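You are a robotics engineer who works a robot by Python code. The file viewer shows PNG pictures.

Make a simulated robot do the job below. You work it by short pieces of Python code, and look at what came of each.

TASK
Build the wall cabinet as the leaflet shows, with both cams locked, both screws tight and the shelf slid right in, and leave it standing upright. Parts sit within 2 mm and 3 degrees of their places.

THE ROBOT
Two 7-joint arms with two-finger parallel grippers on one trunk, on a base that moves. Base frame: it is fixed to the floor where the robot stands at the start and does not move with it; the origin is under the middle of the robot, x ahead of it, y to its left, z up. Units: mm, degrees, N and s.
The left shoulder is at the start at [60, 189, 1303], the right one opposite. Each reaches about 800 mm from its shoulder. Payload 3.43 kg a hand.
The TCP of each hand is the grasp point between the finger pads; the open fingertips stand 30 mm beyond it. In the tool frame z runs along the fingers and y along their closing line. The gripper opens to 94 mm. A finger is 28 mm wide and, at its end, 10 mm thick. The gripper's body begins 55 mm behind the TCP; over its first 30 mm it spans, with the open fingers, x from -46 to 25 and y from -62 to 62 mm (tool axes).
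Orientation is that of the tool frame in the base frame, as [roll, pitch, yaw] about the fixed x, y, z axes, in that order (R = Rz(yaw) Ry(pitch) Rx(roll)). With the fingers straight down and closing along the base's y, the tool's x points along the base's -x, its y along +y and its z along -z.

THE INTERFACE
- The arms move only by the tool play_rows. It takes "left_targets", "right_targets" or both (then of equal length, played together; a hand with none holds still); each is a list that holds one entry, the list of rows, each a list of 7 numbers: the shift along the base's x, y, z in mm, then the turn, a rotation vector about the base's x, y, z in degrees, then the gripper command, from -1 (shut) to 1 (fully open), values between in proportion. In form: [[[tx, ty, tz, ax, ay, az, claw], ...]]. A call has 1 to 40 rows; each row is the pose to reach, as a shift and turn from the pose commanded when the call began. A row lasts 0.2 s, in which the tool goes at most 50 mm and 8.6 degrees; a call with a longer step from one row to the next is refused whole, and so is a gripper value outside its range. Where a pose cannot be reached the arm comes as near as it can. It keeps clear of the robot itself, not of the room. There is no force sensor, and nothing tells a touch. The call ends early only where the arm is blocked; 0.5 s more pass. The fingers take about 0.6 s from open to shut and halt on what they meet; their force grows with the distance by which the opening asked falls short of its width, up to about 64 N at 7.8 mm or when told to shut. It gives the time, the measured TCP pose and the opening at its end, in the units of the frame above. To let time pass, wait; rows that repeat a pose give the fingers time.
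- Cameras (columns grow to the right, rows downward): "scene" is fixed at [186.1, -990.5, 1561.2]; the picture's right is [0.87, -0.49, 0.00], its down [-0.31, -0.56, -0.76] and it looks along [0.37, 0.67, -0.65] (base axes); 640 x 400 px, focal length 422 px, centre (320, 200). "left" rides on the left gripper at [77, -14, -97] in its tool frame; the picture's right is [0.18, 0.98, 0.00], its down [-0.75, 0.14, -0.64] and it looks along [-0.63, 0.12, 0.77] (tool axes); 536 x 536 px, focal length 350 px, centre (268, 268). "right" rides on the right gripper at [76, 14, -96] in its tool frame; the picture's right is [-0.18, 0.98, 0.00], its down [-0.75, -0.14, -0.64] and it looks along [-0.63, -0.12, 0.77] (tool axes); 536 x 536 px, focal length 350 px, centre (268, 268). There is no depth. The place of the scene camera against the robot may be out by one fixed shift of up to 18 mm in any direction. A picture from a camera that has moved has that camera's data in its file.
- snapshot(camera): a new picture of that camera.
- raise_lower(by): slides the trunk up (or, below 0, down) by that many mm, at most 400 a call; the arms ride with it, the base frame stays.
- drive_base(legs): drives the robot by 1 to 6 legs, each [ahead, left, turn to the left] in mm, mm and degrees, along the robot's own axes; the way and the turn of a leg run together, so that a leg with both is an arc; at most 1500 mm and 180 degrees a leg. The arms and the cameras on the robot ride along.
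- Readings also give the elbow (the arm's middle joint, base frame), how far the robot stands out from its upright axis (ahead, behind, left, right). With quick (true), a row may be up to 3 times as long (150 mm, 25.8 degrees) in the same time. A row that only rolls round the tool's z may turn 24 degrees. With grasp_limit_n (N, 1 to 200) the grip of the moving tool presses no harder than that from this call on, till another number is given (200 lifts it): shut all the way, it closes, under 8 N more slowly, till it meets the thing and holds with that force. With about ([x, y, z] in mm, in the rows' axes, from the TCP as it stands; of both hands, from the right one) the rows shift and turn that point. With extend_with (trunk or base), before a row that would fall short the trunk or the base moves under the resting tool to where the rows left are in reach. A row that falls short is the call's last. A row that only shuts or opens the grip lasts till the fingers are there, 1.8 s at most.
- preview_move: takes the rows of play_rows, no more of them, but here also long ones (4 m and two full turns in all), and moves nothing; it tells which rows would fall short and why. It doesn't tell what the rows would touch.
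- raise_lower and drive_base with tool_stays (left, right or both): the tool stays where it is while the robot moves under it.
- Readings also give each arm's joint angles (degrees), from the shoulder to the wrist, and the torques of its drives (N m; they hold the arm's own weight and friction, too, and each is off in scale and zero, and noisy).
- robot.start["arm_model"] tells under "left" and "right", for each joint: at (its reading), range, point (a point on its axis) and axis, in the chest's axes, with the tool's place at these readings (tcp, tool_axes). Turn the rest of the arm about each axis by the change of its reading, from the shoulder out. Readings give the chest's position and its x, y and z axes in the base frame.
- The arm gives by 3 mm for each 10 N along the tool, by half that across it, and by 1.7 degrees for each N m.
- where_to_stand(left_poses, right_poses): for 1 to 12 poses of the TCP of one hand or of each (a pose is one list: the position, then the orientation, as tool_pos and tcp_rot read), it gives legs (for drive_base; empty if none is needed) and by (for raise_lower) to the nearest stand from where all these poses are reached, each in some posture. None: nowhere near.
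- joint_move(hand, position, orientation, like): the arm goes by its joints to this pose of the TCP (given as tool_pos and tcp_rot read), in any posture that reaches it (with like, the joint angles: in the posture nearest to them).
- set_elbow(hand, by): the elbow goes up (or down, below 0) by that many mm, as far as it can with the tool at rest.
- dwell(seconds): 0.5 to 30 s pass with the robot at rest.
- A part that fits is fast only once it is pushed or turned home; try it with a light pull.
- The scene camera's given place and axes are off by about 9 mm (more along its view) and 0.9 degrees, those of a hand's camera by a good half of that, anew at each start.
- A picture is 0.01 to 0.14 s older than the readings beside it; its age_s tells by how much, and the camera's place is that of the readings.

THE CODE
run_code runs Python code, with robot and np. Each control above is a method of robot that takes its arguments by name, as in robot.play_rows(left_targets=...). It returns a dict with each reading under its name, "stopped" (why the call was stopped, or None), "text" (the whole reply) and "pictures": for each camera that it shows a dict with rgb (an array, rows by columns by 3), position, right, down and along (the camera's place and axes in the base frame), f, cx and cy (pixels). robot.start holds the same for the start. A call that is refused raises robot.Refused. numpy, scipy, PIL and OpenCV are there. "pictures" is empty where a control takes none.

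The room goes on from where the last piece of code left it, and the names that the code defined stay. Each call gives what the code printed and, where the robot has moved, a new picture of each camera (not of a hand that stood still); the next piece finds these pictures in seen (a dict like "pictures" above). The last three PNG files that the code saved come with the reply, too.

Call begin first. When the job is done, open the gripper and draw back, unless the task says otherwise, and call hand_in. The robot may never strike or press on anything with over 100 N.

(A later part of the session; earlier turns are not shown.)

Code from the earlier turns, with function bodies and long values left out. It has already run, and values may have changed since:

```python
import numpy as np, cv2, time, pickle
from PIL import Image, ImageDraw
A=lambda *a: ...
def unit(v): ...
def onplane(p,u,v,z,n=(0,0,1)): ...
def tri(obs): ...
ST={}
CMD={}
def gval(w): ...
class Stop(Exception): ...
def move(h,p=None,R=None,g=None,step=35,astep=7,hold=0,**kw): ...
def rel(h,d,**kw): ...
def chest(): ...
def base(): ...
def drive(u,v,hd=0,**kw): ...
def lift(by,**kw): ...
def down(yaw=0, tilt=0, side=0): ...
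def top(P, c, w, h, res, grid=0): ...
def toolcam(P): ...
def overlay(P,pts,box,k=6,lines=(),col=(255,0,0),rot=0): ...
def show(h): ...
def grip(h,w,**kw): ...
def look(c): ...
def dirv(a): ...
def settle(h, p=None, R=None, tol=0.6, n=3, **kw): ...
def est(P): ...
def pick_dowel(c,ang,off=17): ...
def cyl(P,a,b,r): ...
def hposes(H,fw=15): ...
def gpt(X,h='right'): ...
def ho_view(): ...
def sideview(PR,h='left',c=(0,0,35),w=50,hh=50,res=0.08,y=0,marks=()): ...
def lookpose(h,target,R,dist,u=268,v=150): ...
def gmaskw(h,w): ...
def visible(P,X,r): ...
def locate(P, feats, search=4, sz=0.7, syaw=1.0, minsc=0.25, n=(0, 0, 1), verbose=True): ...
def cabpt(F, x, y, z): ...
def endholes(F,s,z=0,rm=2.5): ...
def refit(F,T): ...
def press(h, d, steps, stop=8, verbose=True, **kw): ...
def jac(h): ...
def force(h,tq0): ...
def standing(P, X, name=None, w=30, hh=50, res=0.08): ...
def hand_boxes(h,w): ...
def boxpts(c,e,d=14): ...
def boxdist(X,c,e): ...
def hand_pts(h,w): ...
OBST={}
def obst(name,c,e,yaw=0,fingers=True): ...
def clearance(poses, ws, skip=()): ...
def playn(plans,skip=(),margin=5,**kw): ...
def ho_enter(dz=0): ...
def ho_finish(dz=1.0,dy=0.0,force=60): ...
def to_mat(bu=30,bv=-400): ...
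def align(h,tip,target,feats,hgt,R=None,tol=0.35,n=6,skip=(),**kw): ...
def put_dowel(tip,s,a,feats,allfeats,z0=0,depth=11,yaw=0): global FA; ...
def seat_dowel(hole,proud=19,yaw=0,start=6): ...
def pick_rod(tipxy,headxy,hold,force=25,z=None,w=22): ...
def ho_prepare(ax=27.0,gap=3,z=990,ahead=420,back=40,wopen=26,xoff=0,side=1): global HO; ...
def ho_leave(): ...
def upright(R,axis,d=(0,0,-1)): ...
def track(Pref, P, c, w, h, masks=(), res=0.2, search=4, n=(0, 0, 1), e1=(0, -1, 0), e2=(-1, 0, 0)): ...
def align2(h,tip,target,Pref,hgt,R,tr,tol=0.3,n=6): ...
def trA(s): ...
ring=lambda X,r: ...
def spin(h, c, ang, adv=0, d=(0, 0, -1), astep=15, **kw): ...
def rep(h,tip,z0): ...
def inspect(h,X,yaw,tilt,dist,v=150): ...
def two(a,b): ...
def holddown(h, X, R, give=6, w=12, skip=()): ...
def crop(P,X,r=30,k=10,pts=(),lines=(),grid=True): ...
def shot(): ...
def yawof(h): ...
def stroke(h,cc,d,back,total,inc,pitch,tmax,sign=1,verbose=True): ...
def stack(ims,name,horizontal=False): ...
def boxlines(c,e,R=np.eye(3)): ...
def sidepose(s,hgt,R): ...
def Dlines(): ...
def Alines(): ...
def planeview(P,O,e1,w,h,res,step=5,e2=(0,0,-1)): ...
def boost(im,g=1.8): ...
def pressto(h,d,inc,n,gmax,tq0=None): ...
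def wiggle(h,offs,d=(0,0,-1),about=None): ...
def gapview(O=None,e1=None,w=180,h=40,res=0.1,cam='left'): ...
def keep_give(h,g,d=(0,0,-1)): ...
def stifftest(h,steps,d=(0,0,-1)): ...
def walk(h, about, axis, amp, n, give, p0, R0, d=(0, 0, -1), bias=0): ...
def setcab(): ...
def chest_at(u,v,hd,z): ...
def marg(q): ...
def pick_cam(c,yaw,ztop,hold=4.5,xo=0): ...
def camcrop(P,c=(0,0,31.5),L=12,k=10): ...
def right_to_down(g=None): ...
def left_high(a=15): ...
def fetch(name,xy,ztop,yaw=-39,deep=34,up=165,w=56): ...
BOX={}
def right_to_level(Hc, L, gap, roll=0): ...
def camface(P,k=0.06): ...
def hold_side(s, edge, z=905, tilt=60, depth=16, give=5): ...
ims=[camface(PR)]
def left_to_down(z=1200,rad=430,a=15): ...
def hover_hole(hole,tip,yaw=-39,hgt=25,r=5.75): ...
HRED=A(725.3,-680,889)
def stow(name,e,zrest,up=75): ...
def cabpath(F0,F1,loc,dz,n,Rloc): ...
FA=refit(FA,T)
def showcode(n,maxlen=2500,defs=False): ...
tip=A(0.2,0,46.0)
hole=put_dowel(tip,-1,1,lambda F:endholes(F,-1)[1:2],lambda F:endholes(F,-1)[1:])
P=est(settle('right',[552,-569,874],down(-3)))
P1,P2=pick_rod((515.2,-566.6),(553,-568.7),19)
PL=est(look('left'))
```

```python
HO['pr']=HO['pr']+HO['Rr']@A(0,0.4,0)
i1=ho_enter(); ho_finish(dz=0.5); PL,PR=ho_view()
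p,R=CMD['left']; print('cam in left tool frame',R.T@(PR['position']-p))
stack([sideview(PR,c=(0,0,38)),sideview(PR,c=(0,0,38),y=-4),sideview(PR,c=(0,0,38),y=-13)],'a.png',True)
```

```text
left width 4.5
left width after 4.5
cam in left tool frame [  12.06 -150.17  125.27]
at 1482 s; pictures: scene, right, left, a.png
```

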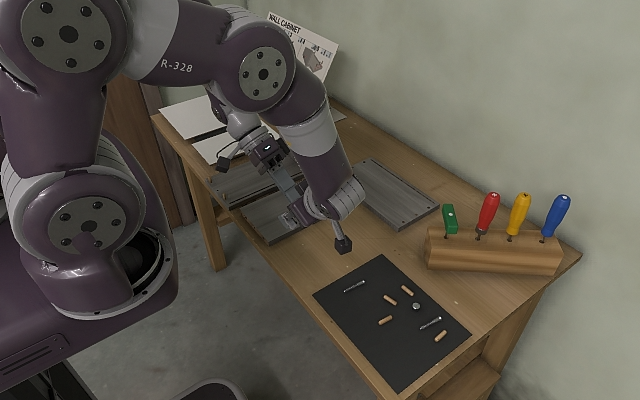

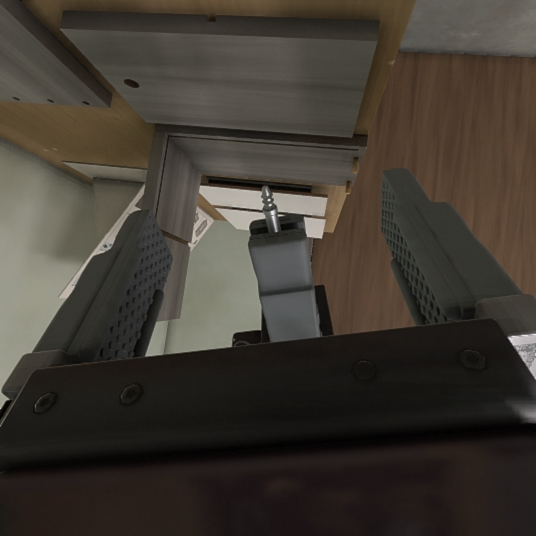

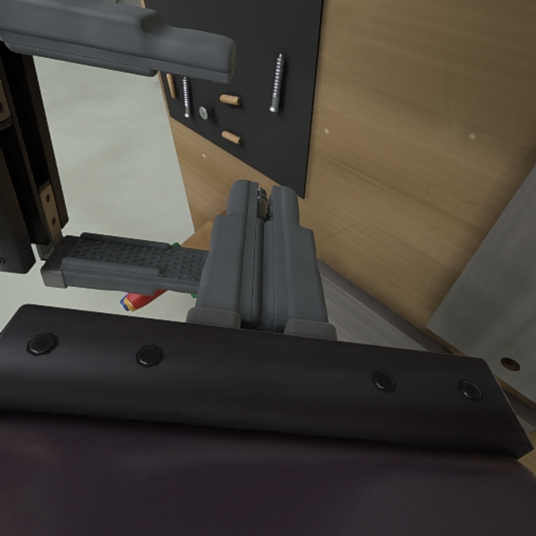

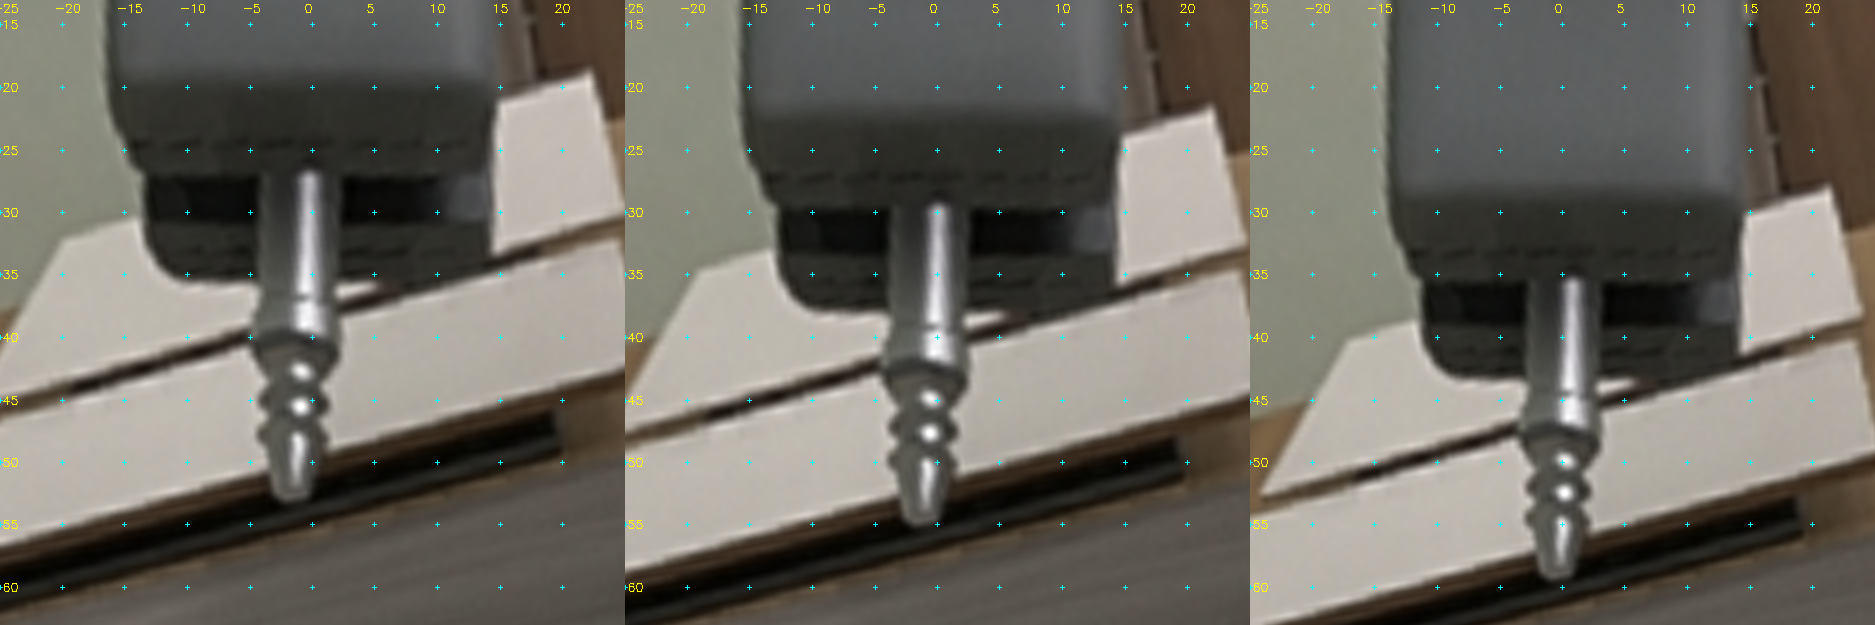

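```python
ho_leave(); drive(-20,-290,0)
tip=A(-2.1,0,53.0); axis=unit([-0.03,0,1])
R=upright(down(0),axis); hole=cabpt(FA,0,-127,0)
move('left',hole+A(0,0,110),R,quiet=True)
P=est(settle('left',hole+A(18,0,6)-R@tip,R,step=12)); T=locate(P,endholes(FA,-1)[1:2],sz=0.01); FA=refit(FA,T); hole=cabpt(FA,0,-127,0); Pref=P
P,hh=align2('left',tip,hole,Pref,2.0,R,trA(-1))
stack([overlay(Pref,[],(220,120,300,200),8,ring(hole,2.5)),overlay(P,[],(220,150,300,230),8,ring(hh,2.5))],'a.png',True)
```

```text
base [ -22.26 -291.99   -0.2 ] None stands out [464.0, 249.0, 292.0, 267.0]
locate n=1 shift [0.56 0.77 0.  ] yaw 0.00 res px 0.00 sc [0.84]
  shift [-0.58  0.61  0.  ] 0.92 err [ 1.27  0.19 -1.17]
  shift [-0.05 -0.07  0.  ] 0.93 err [-0.08 -1.25 -0.12]
  shift [-1.16 -0.    0.  ] 0.93 err [-0.71 -0.66 -1.31]
  shift [-0.56 -0.67  0.  ] 0.93 err [0.3  0.29 0.09]
  shift [-0.28 -0.7   0.  ] 0.92 err [0.48 0.04 0.11]
  shift [-0.09 -0.7   0.  ] 0.92 err [0.48 0.08 0.07]
at 1498 s; pictures: scene, right, left, a.png
```

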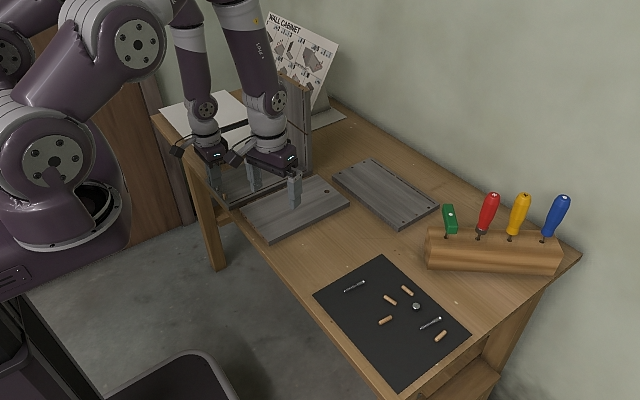

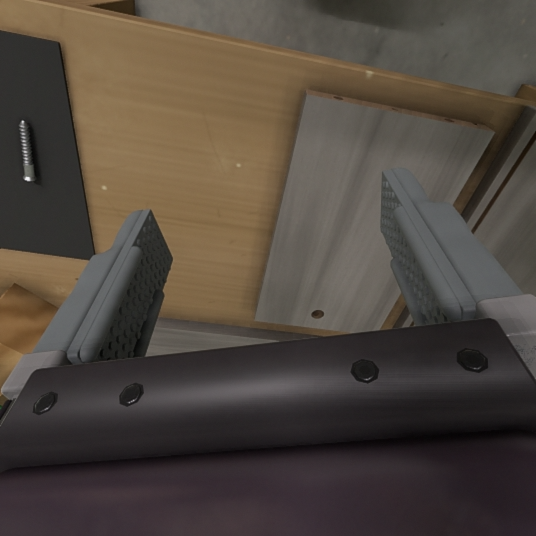

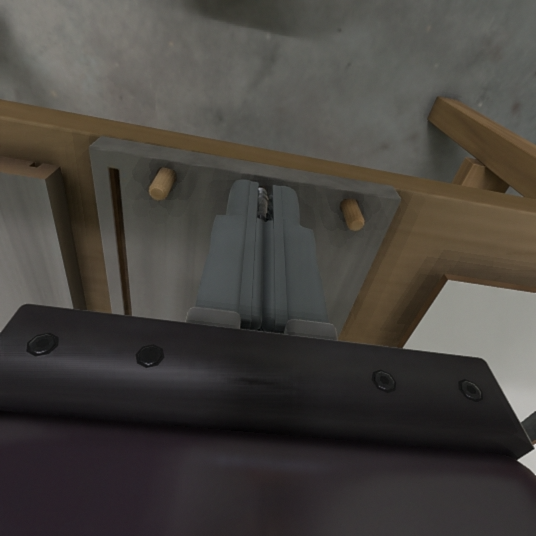

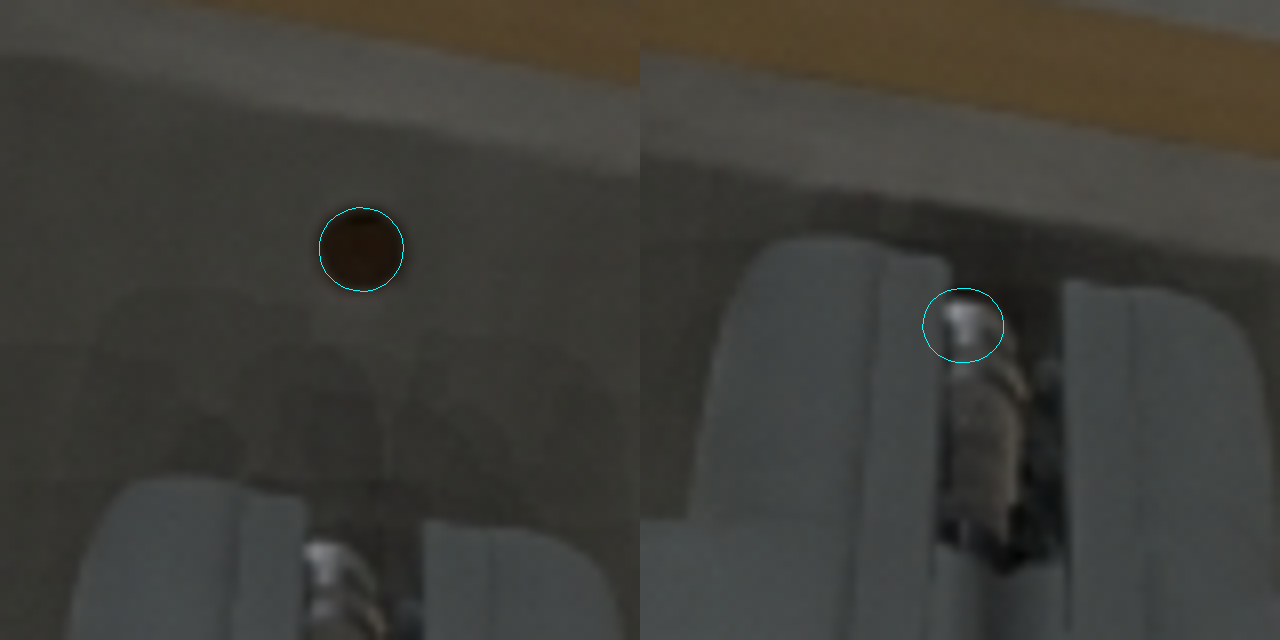

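```python
log=press('left',(0,0,-1),[2,4,6,8],stop=2.5)
cc=CMD['left'][0]+CMD['left'][1]@tip
P=rep('left',tip,835.8); d0=835.8-(P['est'][0]+P['est'][1]@tip)[2]
if d0<1.5: raise Stop('bolt not in the hole')
for k in range(2): spin('left',cc,-80,astep=8); rep('left',tip,835.8)
keep_give('left',3.5); cc=CMD['left'][0]+CMD['left'][1]@tip
for k in range(4):
    spin('left',cc,80,adv=0.6,astep=8); rep('left',tip,835.8)
print(ST['left_joint angles'])
```

```text
cmd 2.0 real 2.3 give -0.3 lat [-0.2  1.1  0. ] F [ 0.  0. -1.]
  cmd 4.0 real 3.7 give 0.3 lat [0.6 1.1 0. ] F [-1. -1. -4.]
  cmd 6.0 real 3.8 give 2.2 lat [0.7 1.1 0. ] F [-0. -1. -9.]
  cmd 8.0 real 3.5 give 4.5 lat [0.5 1.  0. ] F [  2.  -6. -16.]
  depth 2.8 give [0.4 1.  4.9] lag 0.1 t7 -0.01 q7 1.9 w 4.5
  depth 3.6 give [0.3 0.2 4.1] lag -0.0 t7 0.03 q7 36.7 w 4.5
  depth 3.8 give [ 0.8 -0.4  3.9] lag -0.3 t7 0.03 q7 76.3 w 4.5
  depth 3.7 give [0.  0.  4.6] lag 0.4 t7 -0.08 q7 37.3 w 4.5
  depth 5.3 give [-0.2  1.   3.6] lag 0.0 t7 0.0 q7 -2.6 w 4.5
  depth 7.6 give [-0.1 -0.2  1.9] lag 0.2 t7 -0.07 q7 -35.8 w 4.3
  depth 7.9 give [-0.   0.2  2.2] lag 0.3 t7 -0.06 q7 -75.2 w 4.3
[-1.6, 50.1, 44.7, 83.8, -83.0, 0.4, -75.2]
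at 1515 s; pictures: scene, left
```

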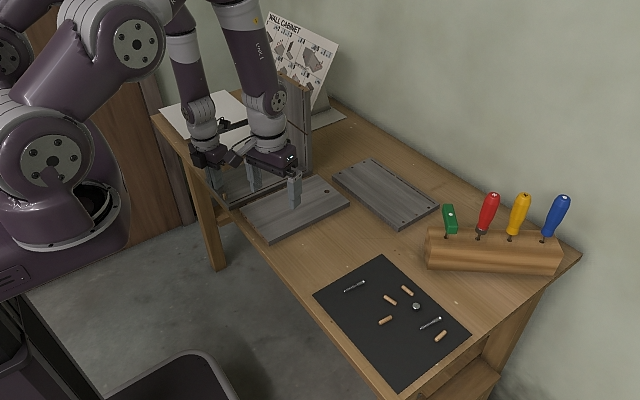

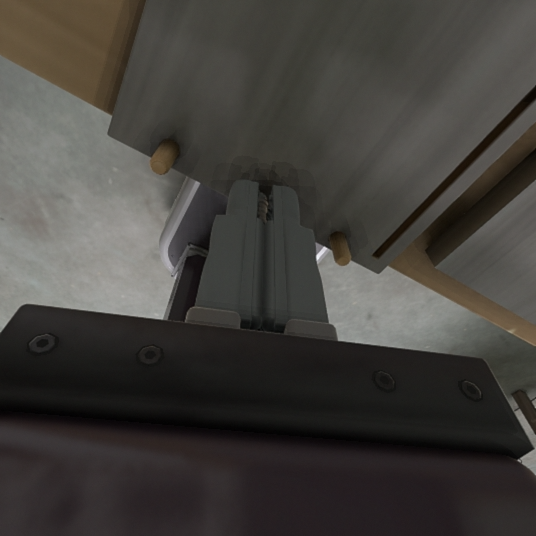

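```python
rel('left',[0,0,2],quiet=True,free=False); grip('left',22)
cc=CMD['left'][0]+CMD['left'][1]@tip
spin('left',cc,-160,astep=10); show('left')
rel('left',[0,0,40],quiet=True,step=10); move('left',[400,-100,960],down(0),g=1.0,quiet=True); show('left')
P=inspect('left',hole+A(0,0,12),-60,30,200); show('left')
stack([standing(P,hole,w=70,hh=45,res=0.06)],'a.png')
```

```text
left t=1519.5 p [ 364.8 -112.6  880.5] rpy [ 179.9   -1.7 -179.8] w 22.4 | m-c [ 0.2  0.5 -0.2] [ 0.1 -0.   0.4] q [-2 57 31 92 -3  2  4]
left t=1521.5 p [ 400.3 -102.   959.5] rpy [-180.     0.1 -180. ] w 93.8 | m-c [ 0.1 -0.8 -0.2] [-0. -0.  0.] q [ 0 46 26 97  0 10  0]
left t=1525.2 p [343.9 -80.2 924.6] rpy [179.9  30.2 119.9] w 93.8 | m-c [-0.3  0.2  0. ] [-0.  -0.1 -0. ] q [  24   20   92   58   78   31 -159]
at 1525 s; pictures: scene, left, a.png
```

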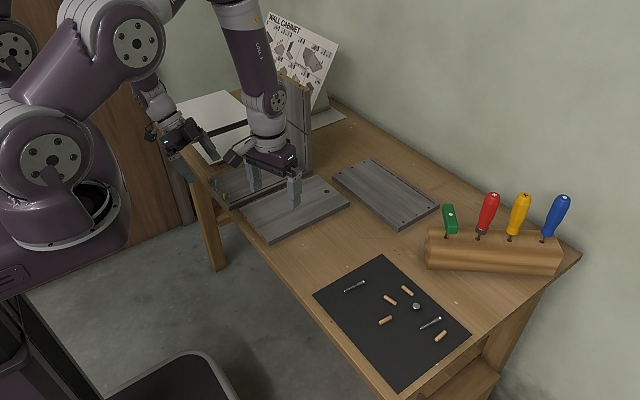

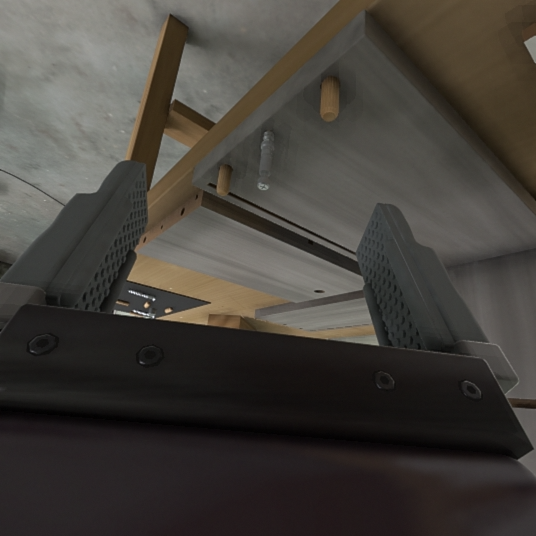

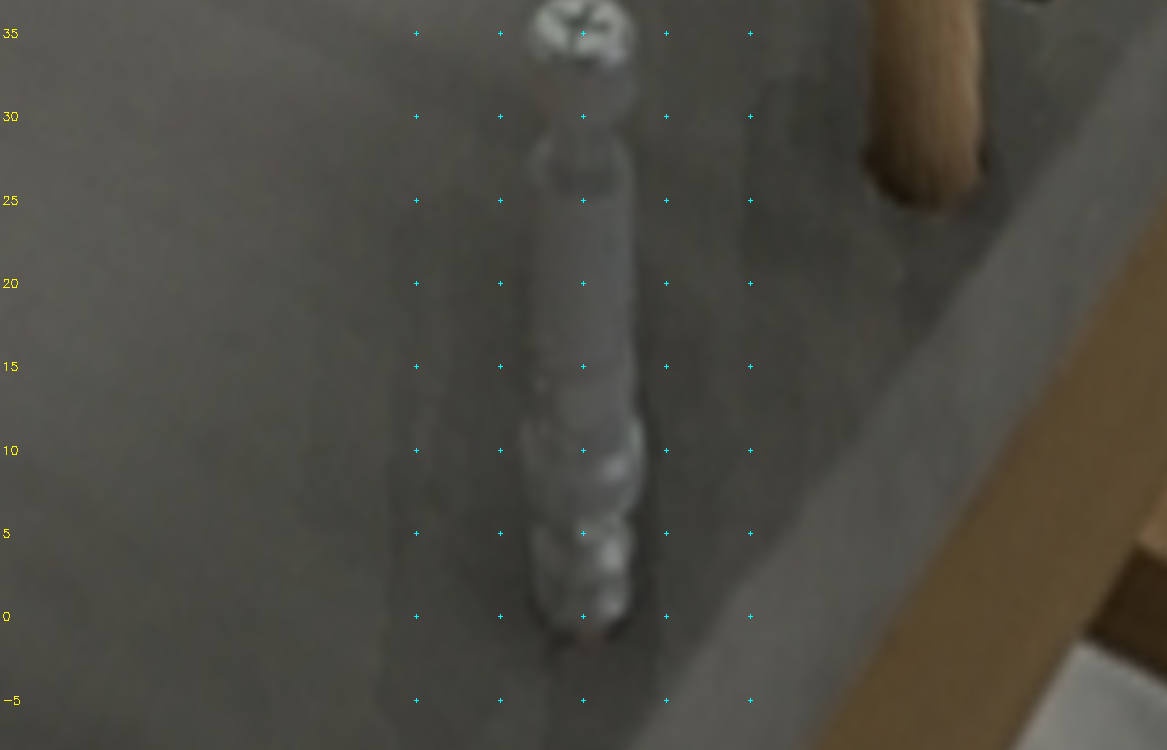

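```python
b=base(); move('left',A(b[0]+420,b[1]+220,1010),down(-20,5),quiet=True); move('left',A(b[0]+440,b[1]+230,1100),down(0),quiet=True)
move('right',A(b[0]+470,b[1]-189,1050),down(0),g=gval(56),quiet=True)
lift(1350-chest()[0][2]); show('left'); show('right')
drive(0,-470,0); drive(170,-470,0)
RED=A(727,-682,1014.7)
move('right',RED+A(0,0,85)+dirv(-39)*20,down(-39),quiet=True)
Pa=est(settle('right',n=1))
Pb=est(settle('right',RED+A(0,0,45)-dirv(-39)*10,down(-39),n=1))
def mark(P,X,r=12):
    im=top(P,X,2*r,2*r,0.1).astype(float); m=(im.min(2)>0.6*im.min(2).max()); yy,xx=np.nonzero(m); return A(X[0]-(yy.mean()-(im.shape[0]-1)/2)*0.1,X[1]-(xx.mean()-(im.shape[1]-1)/2)*0.1)
print(mark(Pa,RED,10),mark(Pb,RED,10))
stack([Image.fromarray(top(P,RED,50,50,0.1,10)) for P in (Pa,Pb)],'red.png',horizontal=True)
```

```text
chest [ -16.29 -292.63 1348.7 ] None
left t=1531.7 p [ 419.   -61.4 1146.1] rpy [-179.9    0.2 -179.8] w 93.8 | m-c [0. 0. 0.] [0. 0. 0.] q [  6  46 -16 123   0  26  -6]
right t=1531.7 p [ 448.  -483.8 1097.1] rpy [179.8  -0.1 179.9] w 59.8 | m-c [0. 0. 0.] [0. 0. 0.] q [  0  55 -13 114   0  24   0]
base [   3.56 -464.91   -0.3 ] None stands out [514.0, 255.0, 292.0, 255.0]
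base [ 167.45 -469.5    -0.4 ] None stands out [516.0, 262.0, 292.0, 255.0]
[ 728.52 -683.59] [ 729.17 -684.16]
at 1539 s; pictures: scene, right, left, red.png
```

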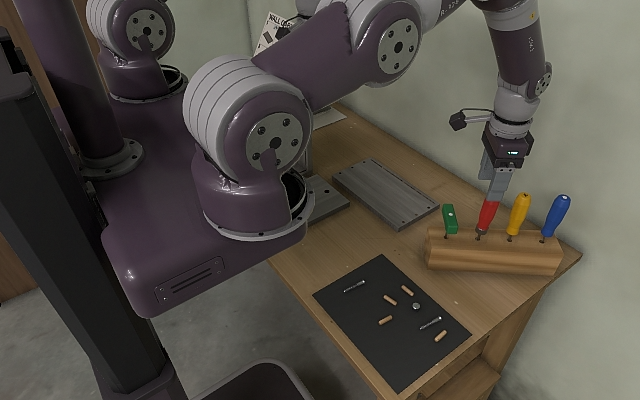

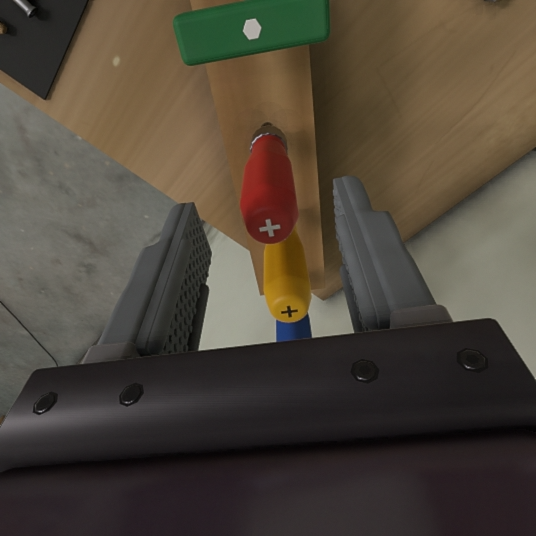

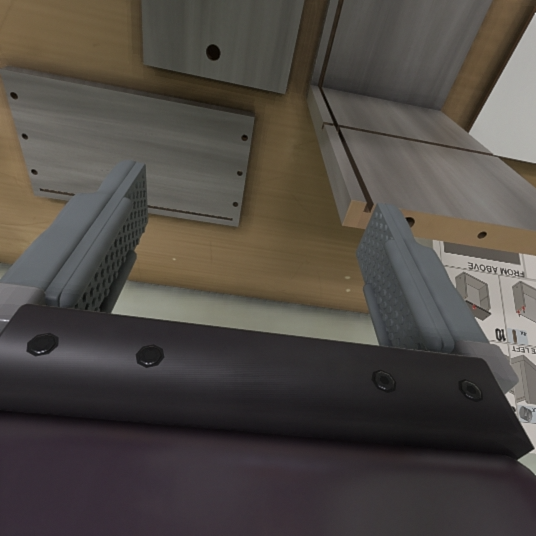

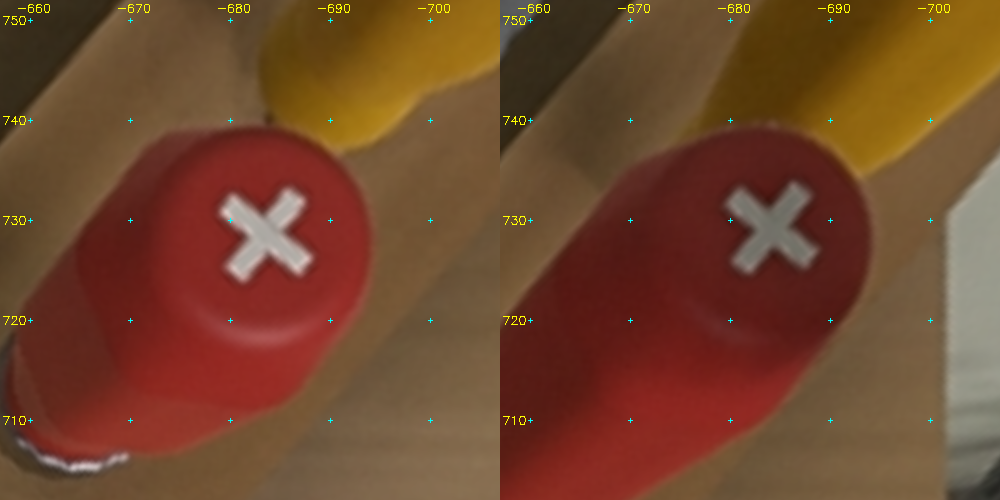

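```python
def fetch(name,top_,hole,yaw=-39,deep=34,up=165,w=56):
    sk=['f:'+name,name]; ax=unit(A(hole)-A(top_)); R=upright(down(yaw),A(0,0,1),ax); p=A(top_)+ax*deep
    grip('right',w)
    settle('right',p-ax*75,R,step=10,skip=sk)
    settle('right',p,R,step=12,skip=sk,n=2)
    print('width',grip('right',0,grasp_limit_n=200,skip=sk)); BOX[name]=OBST.pop(name)
    P0=est(look('right')); print(P0['est'][0].round(1))
    move('right',A(hole[0],hole[1],p[2]+2),down(yaw),quiet=True,free=False,step=2)
    rel('right',[0,0,70],quiet=True,free=False,step=10); rel('right',[0,0,up-72],quiet=True,step=20)
    return P0,est(look('right'))
P0,P1=fetch('red',(729,-684,1014.7),(726,-679.8,889))
stack([crop(toolcam(P1),A(0,0,158),r=25,k=12)],'red.png')
b=base(); move('right',A(b[0]+470,b[1]-170,1146),down(0),quiet=True)
drive(-20,-470,0); drive(-20,-290,0); lift(-50)
```

```text
width 26.9
[ 728.  -682.3  981. ]
base [ -14.99 -469.04   -0.3 ] None stands out [514.0, 262.0, 292.0, 257.0]
base [ -22.39 -289.75   -0.4 ] None stands out [514.0, 260.0, 294.0, 256.0]
chest [ -20.64 -291.08 1299.1 ] None
at 1555 s; pictures: scene, right, left, red.png
```

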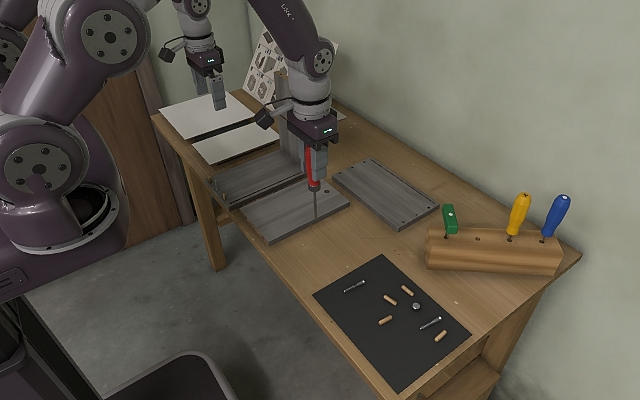

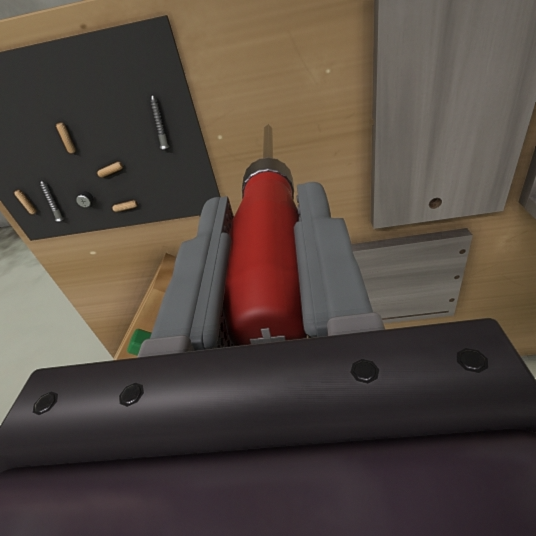

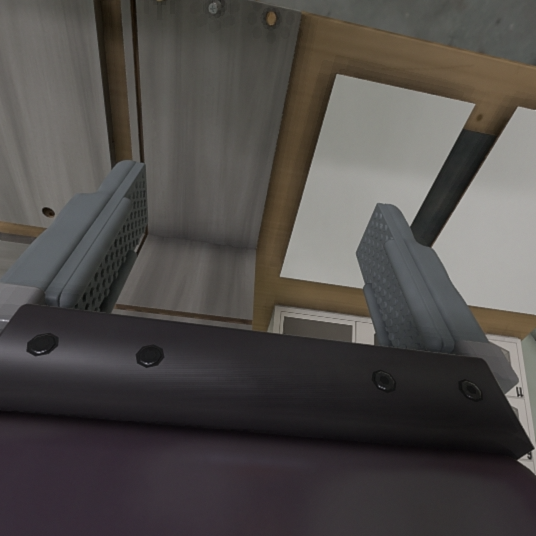

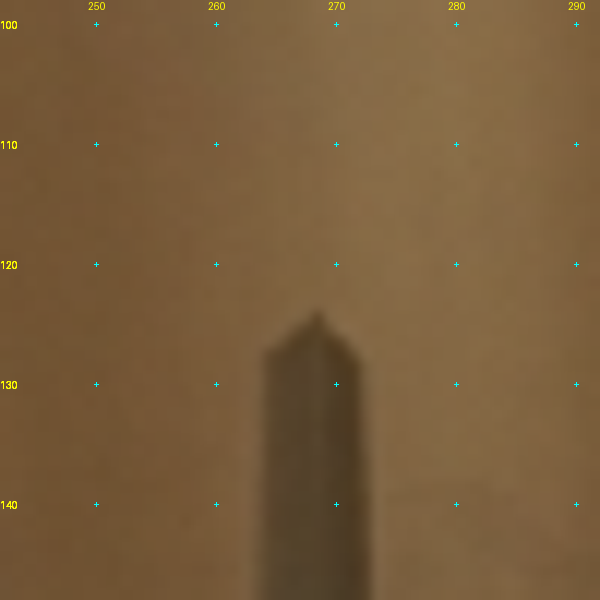

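```python
move('left',[432,-50,1000],down(-60,10),quiet=True)
holddown('left',A(437,-102,835.8),down(-90,35),give=8,skip=['S','f:A'])
bolt=hole+A(0,0,34); dtip=onplane(toolcam(P1),268.3,124,158); print(dtip)
move('right',bolt+A(0,0,70+158),down(0),quiet=True)
settle('right',bolt+A(0,0,14)-down(0)@dtip,down(0),step=15)
PL=est(look('left')); PR=est(look('right')); show('right')
stack([crop(PL,bolt+A(0,0,5),30,12),crop(PR,bolt+A(0,0,5),30,12)],'a.png',True)
```

```text
left t=1561.8 p [437.8 -95.7 868.6] rpy [179.8  35.2  89.9] w 12.2 | m-c [0.8 0.5 8.2] [-0.2 -0.2  0.1] q [  18   89   -7   85   57   41 -160]
[ -0.66   0.19 158.  ]
right t=1567.4 p [ 363.8 -111.3 1042.1] rpy [180.    0.  179.7] w 26.8 | m-c [-0.3  0.3  0.2] [ 0.  -0.  -0.2] q [-49  63  -7  84   0  40  49]
at 1567 s; pictures: scene, right, left, a.png
```

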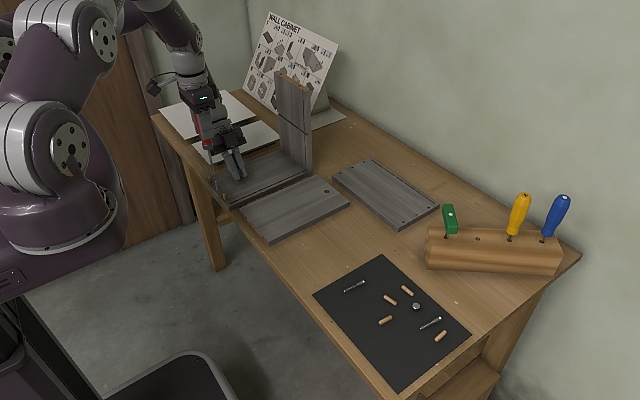

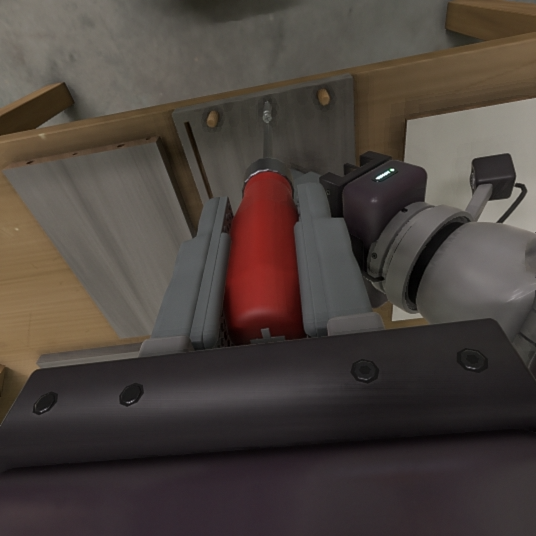

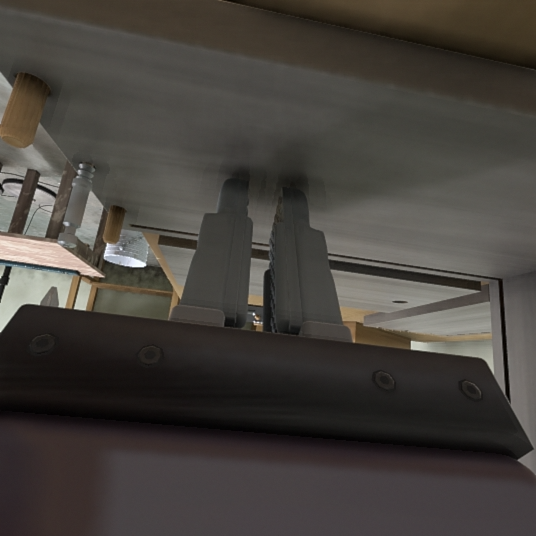

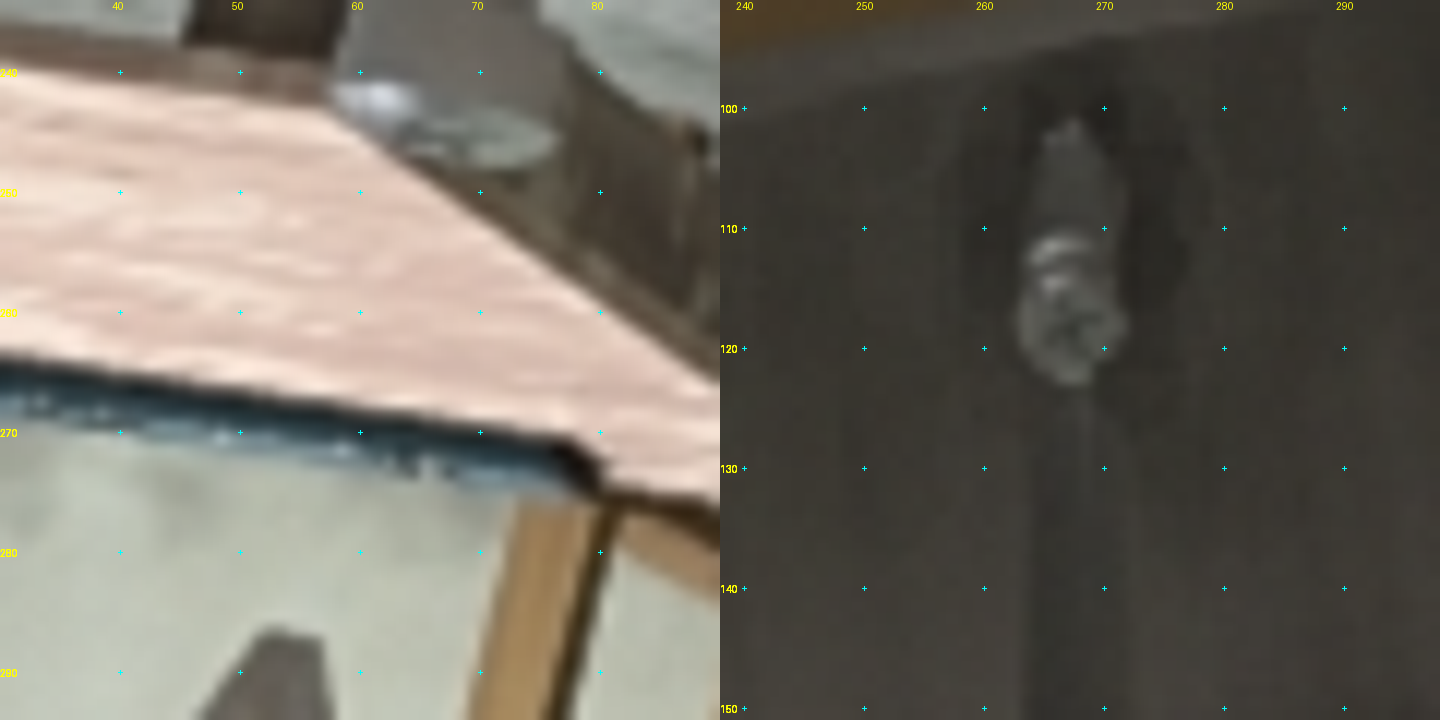

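```python
Xb,rb=tri([(PL,67.0,244.3),(PR,267.2,118.4)]); Xt,rt_=tri([(PL,54.0,286.4),(PR,268.3,124.0)]); print(Xb,rb,Xt,rt_,Xb-Xt)
p,R=PR['est']; print('tip z in tool',(R.T@(Xt-p))[2]); dtip=onplane(toolcam(P1),268.3,124,(R.T@(Xt-p))[2])
rel('right',Xb-Xt+A(0,0,2.5),quiet=True,free=False,step=3)
PL=est(look('left')); PR=est(look('right'))
stack([crop(PL,Xb,25,12),boost(crop(PR,Xb,25,12),2.2)],'a.png',True)
```

```text
[ 365.16 -112.14  866.44] [[0.5, 0.3], [0.1, -0.3]] [ 364.49 -111.31  883.36] [[-0.6, -0.3], [-0.1, 0.3]] [  0.67  -0.83 -16.92]
tip z in tool 159.55458355846886
at 1569 s; pictures: scene, right, a.png
```

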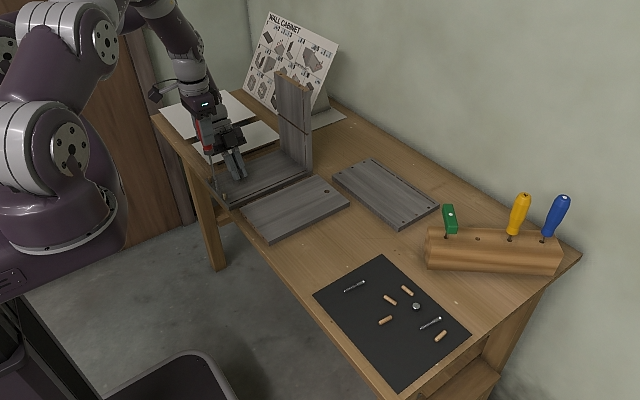

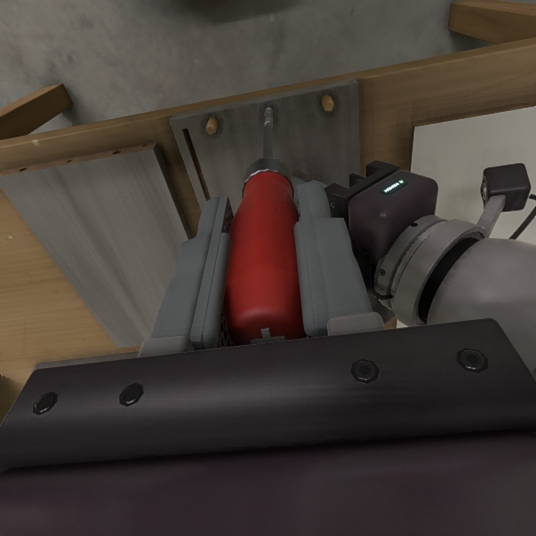

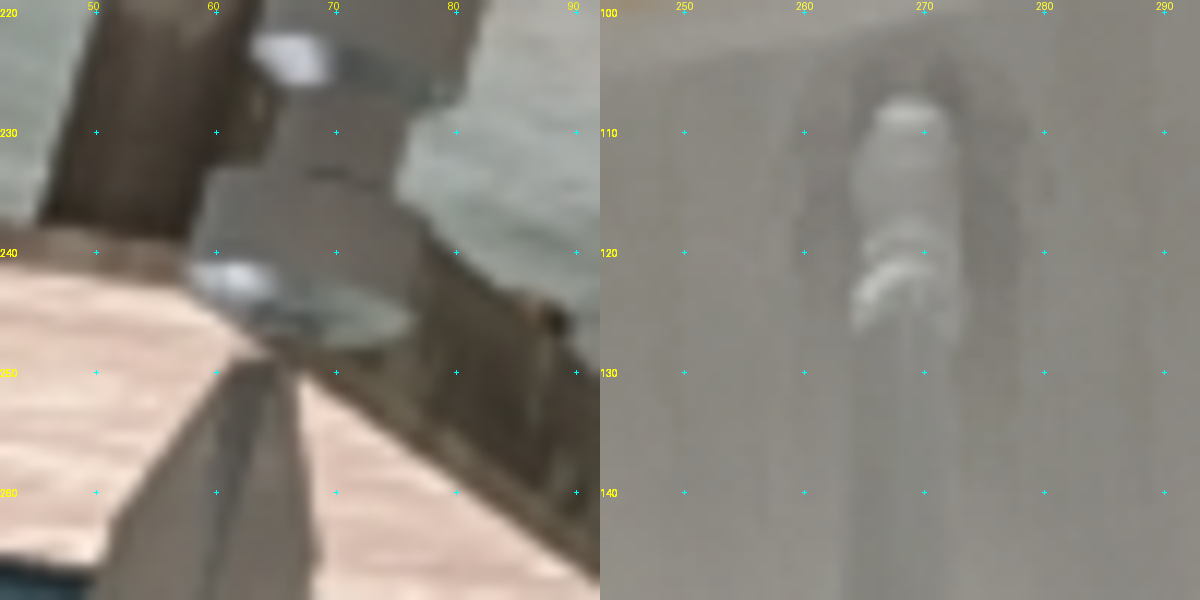

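```python
rel('right',[0.7,0,0],quiet=True,free=False)
press('right',(0,0,-1),[2,4,6,8,9],stop=3.5)
cc=CMD['right'][0]+CMD['right'][1]@dtip
def shot(): ims.append(crop(look('left'),Xb-A(0,0,10),60,3,grid=False).rotate(180))
ims=[]; shot()
for k in range(4):
    keep_give('right',5.5)
    a,log=stroke('right',cc,(0,0,-1),130-yawof('right'),150,15,2.5,0.45); rep('right',dtip,Xb[2]); shot()
    if log[-1]>0.45: break
stack(ims,'a.png',True)
```

```text
cmd 2.0 real 2.8 give -0.8 lat [-0.3 -1.   0. ] F [-0. -0.  0.]
  cmd 4.0 real 2.6 give 1.4 lat [-0.2 -0.4  0. ] F [-0. -0. -2.]
  cmd 6.0 real 2.7 give 3.3 lat [-0.4  0.5  0. ] F [-1.  0. -6.]
  cmd 8.0 real 2.8 give 5.2 lat [-0.3  0.8  0. ] F [  0.   0. -10.]
  turned 150 t7 [0.02, 0.09, 0.08, 0.12, 0.13, 0.11, 0.13, 0.14, 0.12, 0.12]
  depth 3.6 give [-1.9  0.2  3.9] lag 0.4 t7 0.12 q7 68.0 w 26.8
  turned 150 t7 [0.08, 0.14, 0.08, 0.1, 0.16, 0.13, 0.09, 0.18, 0.22, 0.14]
  depth 5.1 give [-1.5  0.5  5.1] lag 0.8 t7 0.14 q7 67.9 w 26.8
  turned 150 t7 [0.17, 0.11, 0.14, 0.16, 0.09, 0.1, 0.09, 0.16, 0.13, 0.13]
  depth 6.6 give [-0.8 -0.1  4.6] lag 0.7 t7 0.13 q7 68.0 w 26.8
  turned 150 t7 [0.16, 0.08, 0.12, 0.14, 0.19, 0.11, 0.22, 0.2, 0.12, 0.17]
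  depth 7.5 give [-1.5 -0.1  4.8] lag 0.5 t7 0.17 q7 68.1 w 26.8
at 1630 s; pictures: scene, right, a.png
```

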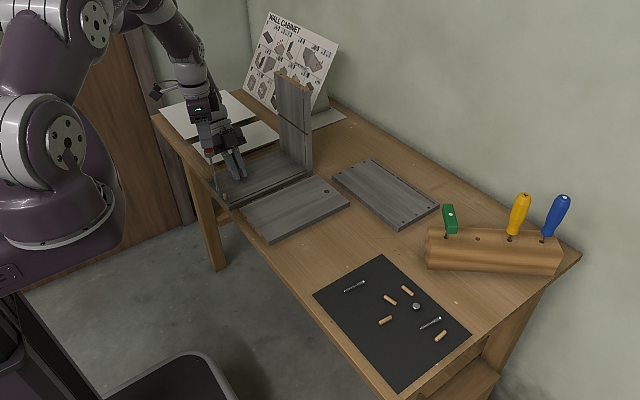

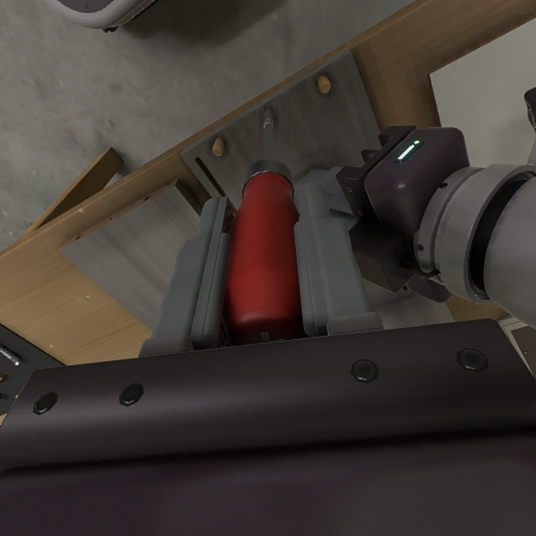

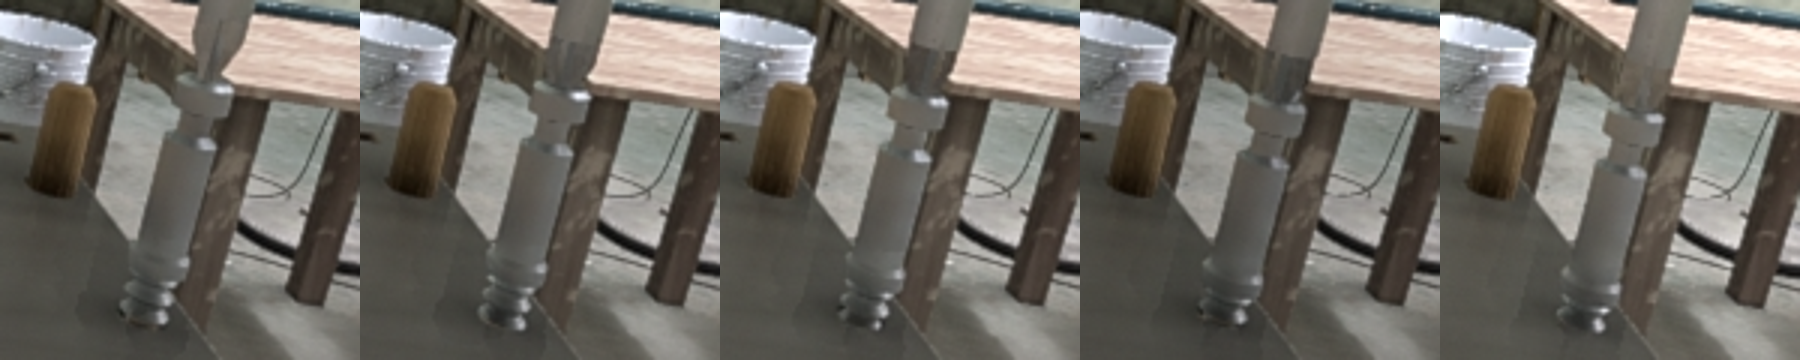

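```python
ims=[]
for k in range(5):
    keep_give('right',6.5)
    a,log=stroke('right',cc,(0,0,-1),130-yawof('right'),150,10,2.5,0.42); rep('right',dtip,Xb[2]); shot()
    if log[-1]>0.42: break
stack(ims,'a.png',True)
```

```text
turned 150 t7 [0.13, 0.18, 0.14, 0.15, -0.02, 0.2, 0.12, 0.18, 0.16, 0.2, 0.23, 0.17, 0.21, 0.14, 0.21]
  depth 9.3 give [-0.9  0.7  5.7] lag 0.6 t7 0.21 q7 67.8 w 26.8
  turned 150 t7 [0.2, 0.14, 0.23, 0.21, 0.24, 0.27, 0.21, 0.19, 0.13, 0.11, 0.19, 0.25, 0.25, 0.17, 0.04]
  depth 12.3 give [-0.4  0.   3.7] lag 0.7 t7 0.04 q7 68.3 w 26.8
  turned 150 t7 [0.13, 0.22, 0.19, 0.19, 0.24, 0.24, 0.28, 0.28, 0.31, 0.23, 0.2, 0.3, 0.09, 0.21, 0.26]
  depth 13.9 give [-1.2 -0.2  6. ] lag 1.0 t7 0.26 q7 68.1 w 27.0
  turned 150 t7 [0.19, 0.31, 0.25, 0.32, 0.32, 0.21, 0.27, 0.18, 0.34, 0.18, 0.37, 0.15, 0.3, 0.25, 0.96]
  depth 16.1 give [-1.1  0.3  4.8] lag 1.1 t7 0.96 q7 68.4 w 26.7
at 1697 s; pictures: scene, right, a.png
```

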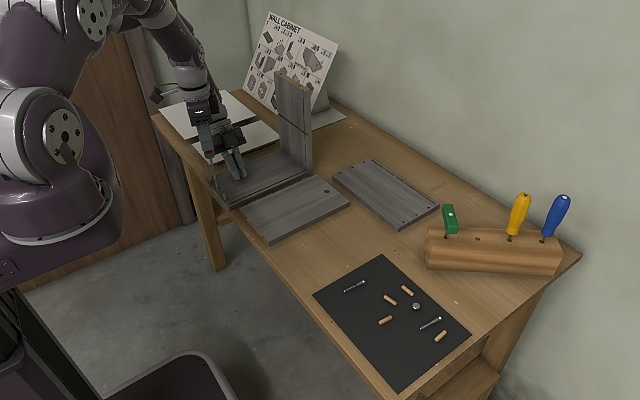

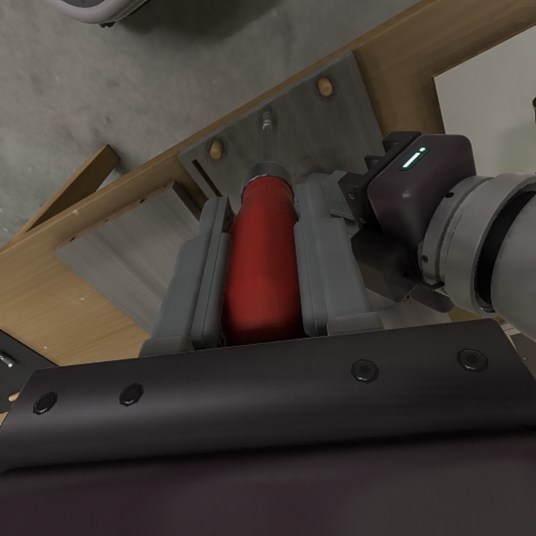

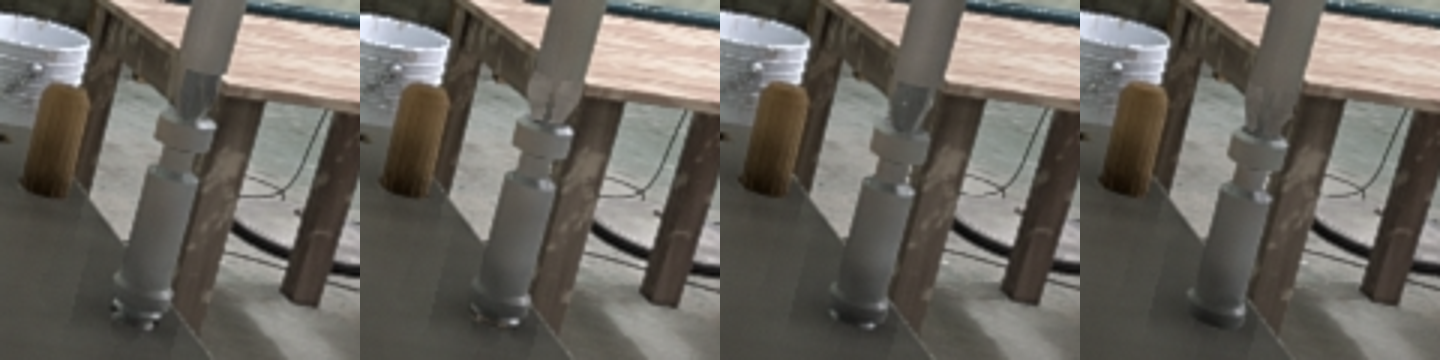

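```python
spin('right',cc,-6,astep=5); rel('right',[0,0,16],step=4,quiet=True,free=False,tol=15); rel('right',[0,0,50],quiet=True)
PL=est(look('left'))
stack([boost(standing(PL,hole,w=60,hh=42,res=0.05),2.0)],'a.png')
b=base(); move('right',[b[0]+450,b[1]-170,1100],down(0),quiet=True)
rel('left',[0,0,14],step=4,quiet=True,free=False,skip=['S']); rel('left',[0,20,70],quiet=True); move('left',[420,-70,1060],down(-40),quiet=True); move('left',A(420,-60,1100),down(0),g=1,quiet=True)
lift(1350-chest()[0][2]); drive(-20,-470,0); drive(170,-470,0)
P,e=hover_hole(HRED,A(-0.5,0,153))
stack([crop(toolcam(P),A(0,0,165),r=25,k=12)],'red.png')
```

```text
chest [ -21.27 -291.3  1349.4 ] None
base [ -20.77 -470.94   -0.1 ] None stands out [498.0, 260.0, 294.0, 259.0]
base [ 169.9  -468.49   -0.1 ] None stands out [498.0, 261.0, 296.0, 258.0]
hole (array([ 726.3, -679.5,  889. ]), 0.5606452822685242, 5.75) err [ 1.91 -1.05 -0.  ]
at 1719 s; pictures: scene, right, left, a.png, red.png
```

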